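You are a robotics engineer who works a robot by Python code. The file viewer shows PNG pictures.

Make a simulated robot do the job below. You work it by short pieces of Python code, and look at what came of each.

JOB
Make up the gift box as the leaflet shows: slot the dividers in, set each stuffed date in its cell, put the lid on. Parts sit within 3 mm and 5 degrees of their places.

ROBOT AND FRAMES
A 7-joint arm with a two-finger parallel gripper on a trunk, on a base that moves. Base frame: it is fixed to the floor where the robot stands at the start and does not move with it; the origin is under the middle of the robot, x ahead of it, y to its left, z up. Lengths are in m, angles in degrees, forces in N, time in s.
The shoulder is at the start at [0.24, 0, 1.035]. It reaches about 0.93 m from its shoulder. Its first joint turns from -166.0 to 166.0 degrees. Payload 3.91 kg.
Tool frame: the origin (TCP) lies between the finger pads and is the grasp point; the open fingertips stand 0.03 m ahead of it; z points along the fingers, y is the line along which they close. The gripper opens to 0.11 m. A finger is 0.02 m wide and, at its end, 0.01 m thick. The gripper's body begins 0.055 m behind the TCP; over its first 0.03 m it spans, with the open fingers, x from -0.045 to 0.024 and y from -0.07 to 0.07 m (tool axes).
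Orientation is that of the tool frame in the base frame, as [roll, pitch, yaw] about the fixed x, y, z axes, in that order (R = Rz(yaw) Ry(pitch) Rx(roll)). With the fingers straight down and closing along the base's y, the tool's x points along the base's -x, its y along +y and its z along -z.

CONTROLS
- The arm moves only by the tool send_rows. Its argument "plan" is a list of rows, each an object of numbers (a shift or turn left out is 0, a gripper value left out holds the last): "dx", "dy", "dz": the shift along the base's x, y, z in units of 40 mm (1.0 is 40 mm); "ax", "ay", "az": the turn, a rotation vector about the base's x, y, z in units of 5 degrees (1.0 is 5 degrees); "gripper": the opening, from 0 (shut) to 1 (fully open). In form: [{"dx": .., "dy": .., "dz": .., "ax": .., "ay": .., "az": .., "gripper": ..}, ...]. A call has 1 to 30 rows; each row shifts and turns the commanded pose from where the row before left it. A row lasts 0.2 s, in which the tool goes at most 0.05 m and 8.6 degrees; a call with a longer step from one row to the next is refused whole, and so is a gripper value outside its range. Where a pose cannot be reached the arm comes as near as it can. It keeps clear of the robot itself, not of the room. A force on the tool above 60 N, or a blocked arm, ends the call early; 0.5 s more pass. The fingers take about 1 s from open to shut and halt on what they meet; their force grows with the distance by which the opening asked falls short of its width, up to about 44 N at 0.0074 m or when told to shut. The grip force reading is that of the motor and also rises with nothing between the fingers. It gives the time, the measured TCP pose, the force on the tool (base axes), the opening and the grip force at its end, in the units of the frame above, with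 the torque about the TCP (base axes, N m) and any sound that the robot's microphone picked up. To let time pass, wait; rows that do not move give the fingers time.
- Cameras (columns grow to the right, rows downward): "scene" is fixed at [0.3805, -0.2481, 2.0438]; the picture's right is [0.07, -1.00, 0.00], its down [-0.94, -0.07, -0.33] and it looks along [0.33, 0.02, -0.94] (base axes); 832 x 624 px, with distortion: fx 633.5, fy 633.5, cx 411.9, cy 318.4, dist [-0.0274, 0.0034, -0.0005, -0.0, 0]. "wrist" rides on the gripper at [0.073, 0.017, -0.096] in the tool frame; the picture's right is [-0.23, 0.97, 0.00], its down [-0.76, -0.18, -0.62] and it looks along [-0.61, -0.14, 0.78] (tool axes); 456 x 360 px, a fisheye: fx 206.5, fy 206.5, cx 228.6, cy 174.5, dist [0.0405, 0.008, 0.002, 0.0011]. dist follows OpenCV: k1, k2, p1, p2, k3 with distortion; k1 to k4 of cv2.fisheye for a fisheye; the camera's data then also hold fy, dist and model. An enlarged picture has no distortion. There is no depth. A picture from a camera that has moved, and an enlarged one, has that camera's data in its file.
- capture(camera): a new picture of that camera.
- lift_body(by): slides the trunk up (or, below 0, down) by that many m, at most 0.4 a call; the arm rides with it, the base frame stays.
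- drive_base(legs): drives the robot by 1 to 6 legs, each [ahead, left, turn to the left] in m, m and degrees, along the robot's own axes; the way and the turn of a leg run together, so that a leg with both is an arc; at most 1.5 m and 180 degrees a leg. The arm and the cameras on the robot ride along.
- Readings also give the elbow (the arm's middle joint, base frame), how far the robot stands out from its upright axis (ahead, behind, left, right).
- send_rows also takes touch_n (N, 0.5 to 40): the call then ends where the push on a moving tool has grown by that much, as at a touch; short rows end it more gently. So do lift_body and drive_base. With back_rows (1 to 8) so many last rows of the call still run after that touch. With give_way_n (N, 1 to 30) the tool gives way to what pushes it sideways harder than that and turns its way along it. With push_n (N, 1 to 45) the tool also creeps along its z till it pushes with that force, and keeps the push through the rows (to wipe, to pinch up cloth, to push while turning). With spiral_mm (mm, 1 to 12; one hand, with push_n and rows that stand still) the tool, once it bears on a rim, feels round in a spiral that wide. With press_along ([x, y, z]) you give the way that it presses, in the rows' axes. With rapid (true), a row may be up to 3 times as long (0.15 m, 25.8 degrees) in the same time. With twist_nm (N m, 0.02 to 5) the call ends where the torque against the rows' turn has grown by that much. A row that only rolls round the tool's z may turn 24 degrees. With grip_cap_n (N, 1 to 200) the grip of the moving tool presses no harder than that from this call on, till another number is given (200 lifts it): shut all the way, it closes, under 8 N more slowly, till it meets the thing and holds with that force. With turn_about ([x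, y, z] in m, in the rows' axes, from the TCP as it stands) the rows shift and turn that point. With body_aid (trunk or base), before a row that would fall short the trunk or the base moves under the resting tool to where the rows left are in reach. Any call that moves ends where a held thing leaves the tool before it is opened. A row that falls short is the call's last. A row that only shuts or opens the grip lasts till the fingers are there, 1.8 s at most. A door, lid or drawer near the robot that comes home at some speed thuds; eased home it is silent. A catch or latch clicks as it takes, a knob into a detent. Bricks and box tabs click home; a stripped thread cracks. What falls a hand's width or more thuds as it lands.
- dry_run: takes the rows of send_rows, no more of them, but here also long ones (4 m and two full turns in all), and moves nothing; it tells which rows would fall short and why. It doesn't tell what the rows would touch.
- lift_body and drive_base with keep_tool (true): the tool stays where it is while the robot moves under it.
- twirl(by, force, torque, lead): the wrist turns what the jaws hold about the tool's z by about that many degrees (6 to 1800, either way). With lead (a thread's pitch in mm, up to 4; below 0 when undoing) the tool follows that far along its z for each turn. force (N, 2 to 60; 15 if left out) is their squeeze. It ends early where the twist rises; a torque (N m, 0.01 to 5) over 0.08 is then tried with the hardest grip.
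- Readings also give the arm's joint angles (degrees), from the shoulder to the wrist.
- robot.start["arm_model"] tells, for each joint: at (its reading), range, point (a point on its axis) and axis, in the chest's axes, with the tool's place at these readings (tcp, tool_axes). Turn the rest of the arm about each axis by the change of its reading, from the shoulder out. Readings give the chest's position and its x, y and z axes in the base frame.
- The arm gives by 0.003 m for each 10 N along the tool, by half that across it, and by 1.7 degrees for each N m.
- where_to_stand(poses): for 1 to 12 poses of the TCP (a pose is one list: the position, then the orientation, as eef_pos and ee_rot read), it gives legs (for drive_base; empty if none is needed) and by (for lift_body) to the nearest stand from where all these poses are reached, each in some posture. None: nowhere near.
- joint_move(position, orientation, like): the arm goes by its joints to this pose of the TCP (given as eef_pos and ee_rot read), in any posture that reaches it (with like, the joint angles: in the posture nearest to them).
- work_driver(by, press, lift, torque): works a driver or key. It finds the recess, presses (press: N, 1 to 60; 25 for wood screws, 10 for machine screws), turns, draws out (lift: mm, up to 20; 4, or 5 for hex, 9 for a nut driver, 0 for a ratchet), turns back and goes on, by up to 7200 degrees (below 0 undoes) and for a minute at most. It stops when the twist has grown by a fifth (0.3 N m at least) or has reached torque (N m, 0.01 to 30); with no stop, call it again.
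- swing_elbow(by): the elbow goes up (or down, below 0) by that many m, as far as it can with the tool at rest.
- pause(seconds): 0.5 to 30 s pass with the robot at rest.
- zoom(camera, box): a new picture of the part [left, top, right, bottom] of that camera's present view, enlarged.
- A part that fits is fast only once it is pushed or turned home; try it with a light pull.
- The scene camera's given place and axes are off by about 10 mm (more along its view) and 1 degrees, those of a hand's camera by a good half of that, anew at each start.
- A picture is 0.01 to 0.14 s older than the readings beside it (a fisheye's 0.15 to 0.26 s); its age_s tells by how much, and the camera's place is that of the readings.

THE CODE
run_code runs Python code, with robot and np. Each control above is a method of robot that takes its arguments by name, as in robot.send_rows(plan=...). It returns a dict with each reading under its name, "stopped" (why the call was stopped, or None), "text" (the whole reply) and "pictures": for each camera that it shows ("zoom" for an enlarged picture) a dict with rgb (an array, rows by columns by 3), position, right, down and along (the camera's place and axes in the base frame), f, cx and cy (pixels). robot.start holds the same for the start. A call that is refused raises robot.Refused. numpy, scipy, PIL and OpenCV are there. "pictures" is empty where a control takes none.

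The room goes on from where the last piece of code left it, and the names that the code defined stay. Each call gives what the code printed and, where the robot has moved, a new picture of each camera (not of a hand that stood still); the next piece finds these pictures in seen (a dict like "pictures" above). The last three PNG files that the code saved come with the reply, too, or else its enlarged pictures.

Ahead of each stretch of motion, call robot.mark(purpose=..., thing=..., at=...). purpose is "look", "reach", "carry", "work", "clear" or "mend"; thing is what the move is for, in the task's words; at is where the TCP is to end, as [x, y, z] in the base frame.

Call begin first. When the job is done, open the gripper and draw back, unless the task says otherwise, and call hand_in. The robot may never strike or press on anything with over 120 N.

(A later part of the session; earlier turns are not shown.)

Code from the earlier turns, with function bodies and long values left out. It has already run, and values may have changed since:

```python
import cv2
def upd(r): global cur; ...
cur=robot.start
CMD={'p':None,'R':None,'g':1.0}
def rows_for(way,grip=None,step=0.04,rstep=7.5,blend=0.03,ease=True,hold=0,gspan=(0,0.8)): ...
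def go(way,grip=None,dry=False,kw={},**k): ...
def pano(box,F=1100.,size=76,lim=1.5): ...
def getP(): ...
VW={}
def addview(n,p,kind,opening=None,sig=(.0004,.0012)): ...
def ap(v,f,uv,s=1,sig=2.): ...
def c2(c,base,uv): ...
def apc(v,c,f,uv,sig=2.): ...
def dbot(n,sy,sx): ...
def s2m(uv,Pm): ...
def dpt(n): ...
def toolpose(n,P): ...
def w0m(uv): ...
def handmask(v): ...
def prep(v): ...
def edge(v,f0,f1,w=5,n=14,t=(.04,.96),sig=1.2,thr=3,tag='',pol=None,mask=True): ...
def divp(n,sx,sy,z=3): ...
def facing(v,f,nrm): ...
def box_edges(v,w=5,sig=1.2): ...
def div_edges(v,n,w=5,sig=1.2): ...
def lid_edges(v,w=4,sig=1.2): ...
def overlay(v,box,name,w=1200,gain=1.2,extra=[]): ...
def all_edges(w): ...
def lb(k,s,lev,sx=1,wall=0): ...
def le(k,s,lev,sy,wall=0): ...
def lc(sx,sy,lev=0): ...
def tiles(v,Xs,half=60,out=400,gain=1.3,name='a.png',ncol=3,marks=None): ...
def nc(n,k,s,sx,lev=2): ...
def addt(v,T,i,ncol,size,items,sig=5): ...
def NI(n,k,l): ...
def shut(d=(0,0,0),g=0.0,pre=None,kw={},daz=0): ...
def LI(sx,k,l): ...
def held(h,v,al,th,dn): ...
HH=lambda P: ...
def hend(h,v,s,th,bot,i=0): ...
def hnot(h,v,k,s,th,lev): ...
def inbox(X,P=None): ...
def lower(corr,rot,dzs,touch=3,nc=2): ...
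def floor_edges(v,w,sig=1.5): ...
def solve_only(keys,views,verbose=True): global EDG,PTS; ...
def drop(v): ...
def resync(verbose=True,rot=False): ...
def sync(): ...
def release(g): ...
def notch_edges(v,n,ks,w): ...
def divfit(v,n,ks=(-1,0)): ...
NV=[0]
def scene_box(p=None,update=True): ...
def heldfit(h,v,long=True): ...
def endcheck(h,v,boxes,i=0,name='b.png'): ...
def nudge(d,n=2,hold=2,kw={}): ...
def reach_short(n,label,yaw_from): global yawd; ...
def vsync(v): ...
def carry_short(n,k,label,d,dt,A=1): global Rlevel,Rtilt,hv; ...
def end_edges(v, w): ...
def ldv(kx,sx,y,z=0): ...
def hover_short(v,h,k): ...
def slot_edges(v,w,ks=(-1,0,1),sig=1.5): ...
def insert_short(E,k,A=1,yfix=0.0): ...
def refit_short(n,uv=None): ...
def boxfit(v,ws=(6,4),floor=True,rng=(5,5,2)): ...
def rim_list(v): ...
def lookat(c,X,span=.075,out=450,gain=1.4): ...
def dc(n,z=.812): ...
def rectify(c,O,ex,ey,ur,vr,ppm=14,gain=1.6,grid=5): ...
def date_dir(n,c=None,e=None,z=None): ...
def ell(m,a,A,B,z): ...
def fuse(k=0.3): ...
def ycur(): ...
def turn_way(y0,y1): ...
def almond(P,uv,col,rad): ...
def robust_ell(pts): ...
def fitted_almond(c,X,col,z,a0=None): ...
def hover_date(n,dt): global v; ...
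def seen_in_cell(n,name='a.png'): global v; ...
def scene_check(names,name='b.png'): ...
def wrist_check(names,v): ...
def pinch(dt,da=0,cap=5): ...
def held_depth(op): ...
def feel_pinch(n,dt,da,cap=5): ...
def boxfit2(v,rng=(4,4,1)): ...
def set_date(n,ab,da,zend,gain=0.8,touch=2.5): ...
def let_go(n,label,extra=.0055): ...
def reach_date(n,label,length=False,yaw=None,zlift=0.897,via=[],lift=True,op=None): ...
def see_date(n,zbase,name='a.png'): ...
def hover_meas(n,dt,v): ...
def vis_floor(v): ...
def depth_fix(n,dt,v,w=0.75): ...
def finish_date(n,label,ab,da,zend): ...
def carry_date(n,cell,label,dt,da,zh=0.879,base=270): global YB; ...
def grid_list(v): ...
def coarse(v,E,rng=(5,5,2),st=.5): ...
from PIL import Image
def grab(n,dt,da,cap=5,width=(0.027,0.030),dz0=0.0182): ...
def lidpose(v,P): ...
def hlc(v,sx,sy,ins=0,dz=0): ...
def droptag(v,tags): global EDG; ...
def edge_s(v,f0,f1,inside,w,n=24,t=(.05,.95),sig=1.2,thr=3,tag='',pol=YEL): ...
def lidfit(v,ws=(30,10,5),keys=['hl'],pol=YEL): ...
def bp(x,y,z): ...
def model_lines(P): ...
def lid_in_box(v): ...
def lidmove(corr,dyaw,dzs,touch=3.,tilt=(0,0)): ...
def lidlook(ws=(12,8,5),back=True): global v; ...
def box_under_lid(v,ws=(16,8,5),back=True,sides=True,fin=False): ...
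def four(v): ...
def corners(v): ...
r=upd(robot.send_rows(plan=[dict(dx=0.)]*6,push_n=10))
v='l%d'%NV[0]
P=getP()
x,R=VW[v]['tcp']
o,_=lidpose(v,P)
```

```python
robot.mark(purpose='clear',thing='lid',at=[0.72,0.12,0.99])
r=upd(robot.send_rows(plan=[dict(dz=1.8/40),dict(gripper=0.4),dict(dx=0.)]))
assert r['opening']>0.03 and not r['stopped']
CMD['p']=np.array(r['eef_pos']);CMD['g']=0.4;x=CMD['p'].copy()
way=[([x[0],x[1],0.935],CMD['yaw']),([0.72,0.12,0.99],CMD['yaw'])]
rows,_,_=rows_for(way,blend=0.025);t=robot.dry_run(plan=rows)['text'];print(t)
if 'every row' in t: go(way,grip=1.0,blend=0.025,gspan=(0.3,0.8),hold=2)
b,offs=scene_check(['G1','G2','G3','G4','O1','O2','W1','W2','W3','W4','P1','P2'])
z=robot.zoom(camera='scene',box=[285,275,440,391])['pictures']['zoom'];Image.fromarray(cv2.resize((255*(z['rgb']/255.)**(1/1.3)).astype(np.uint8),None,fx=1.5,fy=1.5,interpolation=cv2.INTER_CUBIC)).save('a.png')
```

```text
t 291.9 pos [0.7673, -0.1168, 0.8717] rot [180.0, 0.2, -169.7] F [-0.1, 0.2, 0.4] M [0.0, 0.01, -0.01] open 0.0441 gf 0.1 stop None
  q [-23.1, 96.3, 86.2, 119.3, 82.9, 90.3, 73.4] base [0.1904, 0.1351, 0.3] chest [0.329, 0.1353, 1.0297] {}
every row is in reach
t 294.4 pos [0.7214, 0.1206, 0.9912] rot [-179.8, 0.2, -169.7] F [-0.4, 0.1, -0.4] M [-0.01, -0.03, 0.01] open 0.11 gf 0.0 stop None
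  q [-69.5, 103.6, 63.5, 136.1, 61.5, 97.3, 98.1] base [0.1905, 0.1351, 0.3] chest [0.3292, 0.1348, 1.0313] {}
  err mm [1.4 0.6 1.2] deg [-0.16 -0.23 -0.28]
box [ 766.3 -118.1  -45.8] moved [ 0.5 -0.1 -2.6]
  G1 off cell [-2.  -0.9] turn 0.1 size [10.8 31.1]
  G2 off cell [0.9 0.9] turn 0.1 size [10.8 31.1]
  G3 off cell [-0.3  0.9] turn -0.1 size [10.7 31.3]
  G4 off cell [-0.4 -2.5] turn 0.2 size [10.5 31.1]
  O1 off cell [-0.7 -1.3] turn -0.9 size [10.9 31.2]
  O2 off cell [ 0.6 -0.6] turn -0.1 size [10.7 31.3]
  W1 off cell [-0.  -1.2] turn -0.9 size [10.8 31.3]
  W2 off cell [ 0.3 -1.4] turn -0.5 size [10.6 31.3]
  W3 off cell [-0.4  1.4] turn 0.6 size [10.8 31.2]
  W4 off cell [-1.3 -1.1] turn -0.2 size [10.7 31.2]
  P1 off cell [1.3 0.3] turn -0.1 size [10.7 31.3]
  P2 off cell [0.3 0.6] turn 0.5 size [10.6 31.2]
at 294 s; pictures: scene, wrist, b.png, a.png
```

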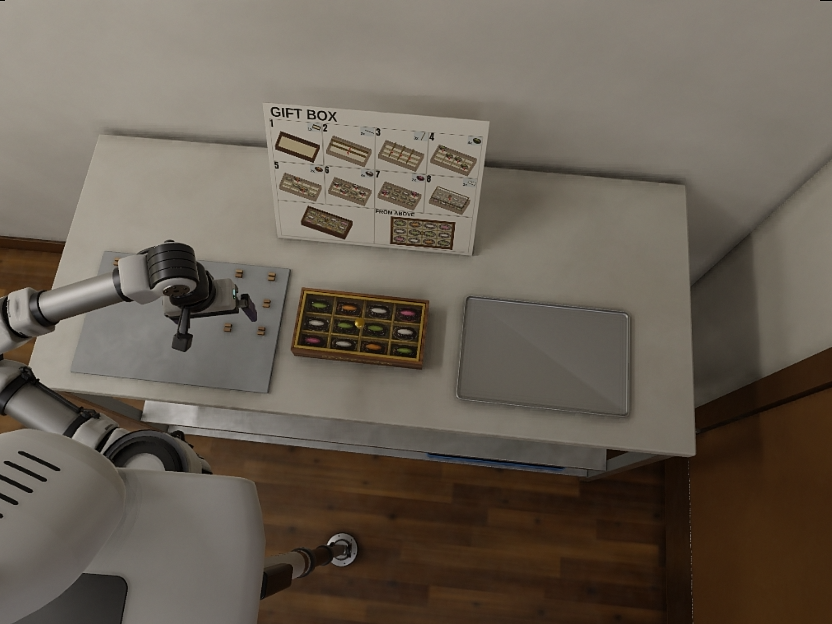

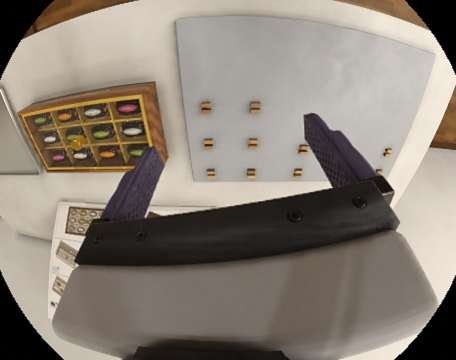

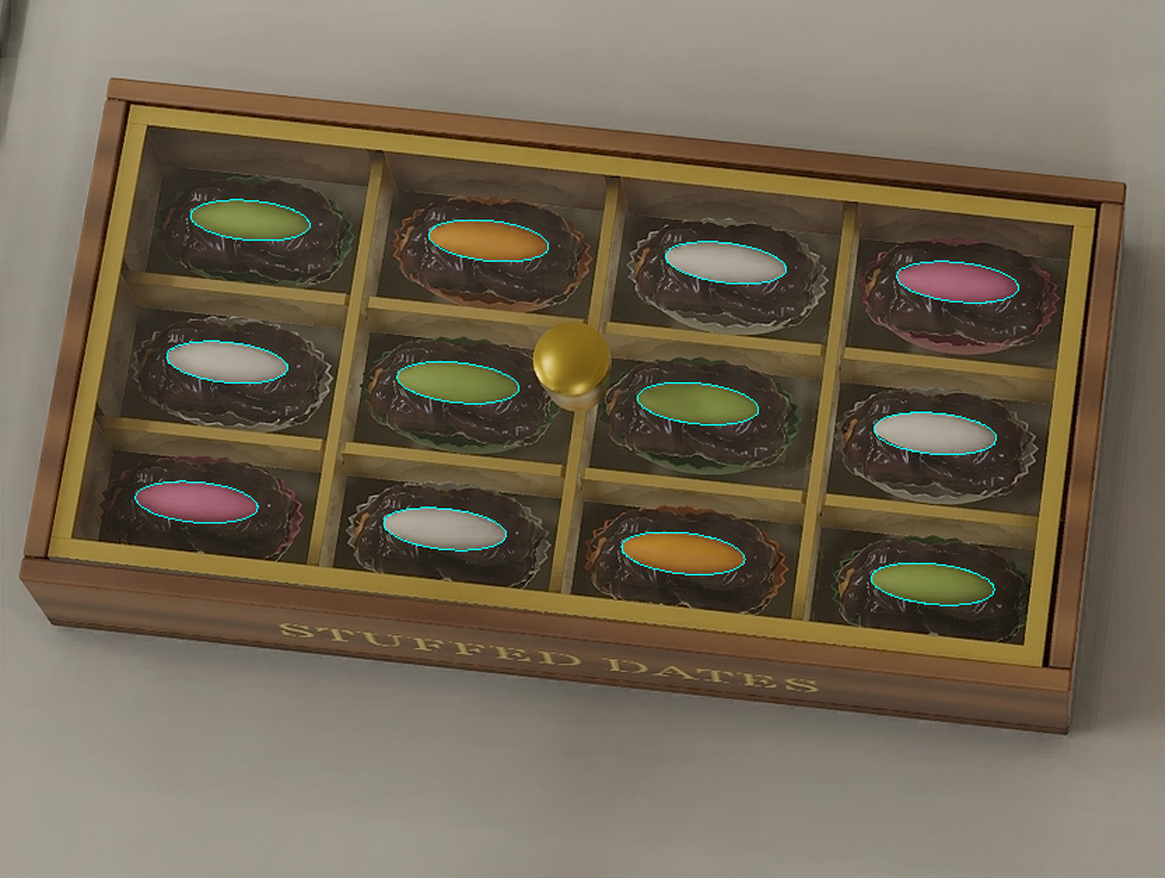

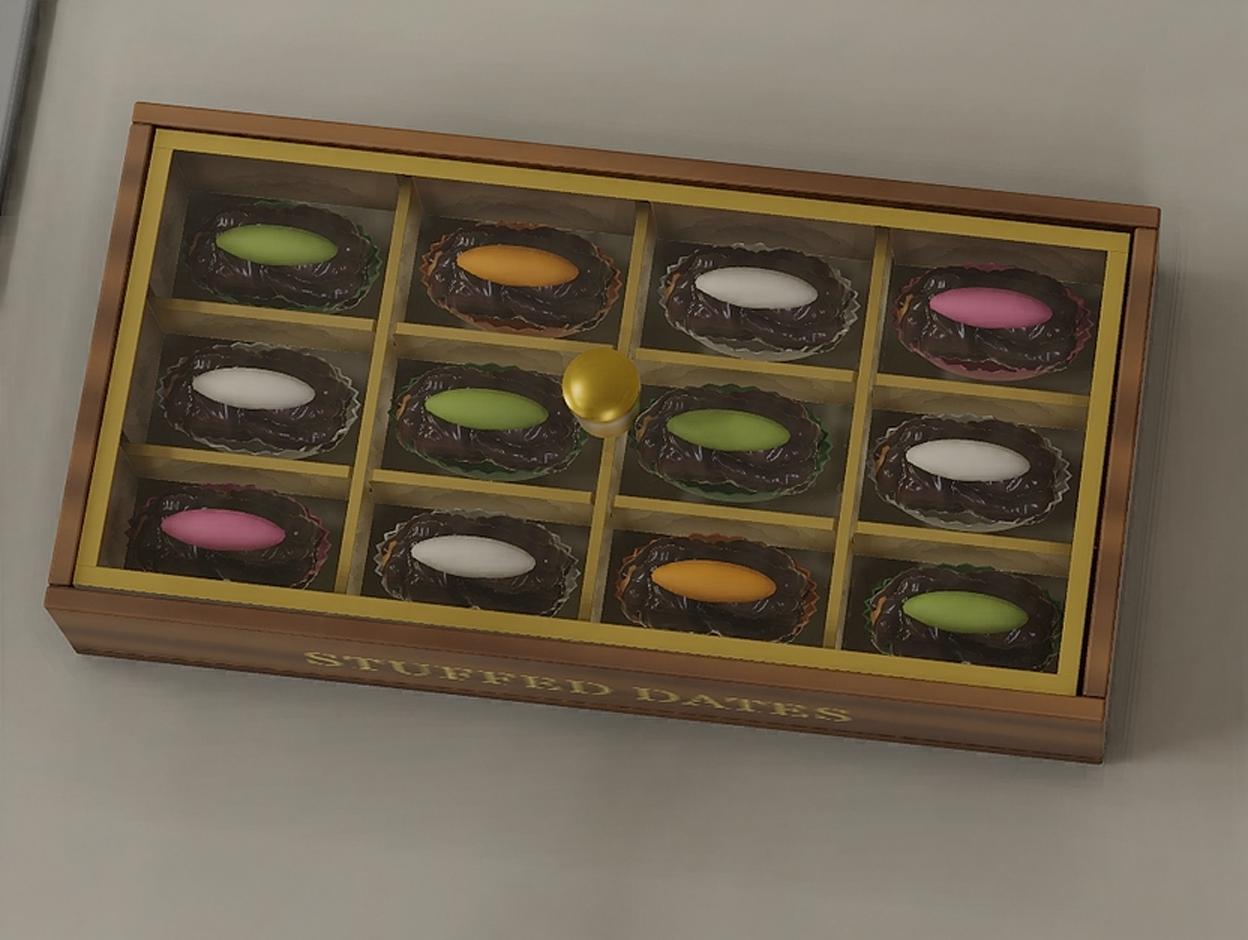

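Request:
hand_in()

```text
Handed in.
```

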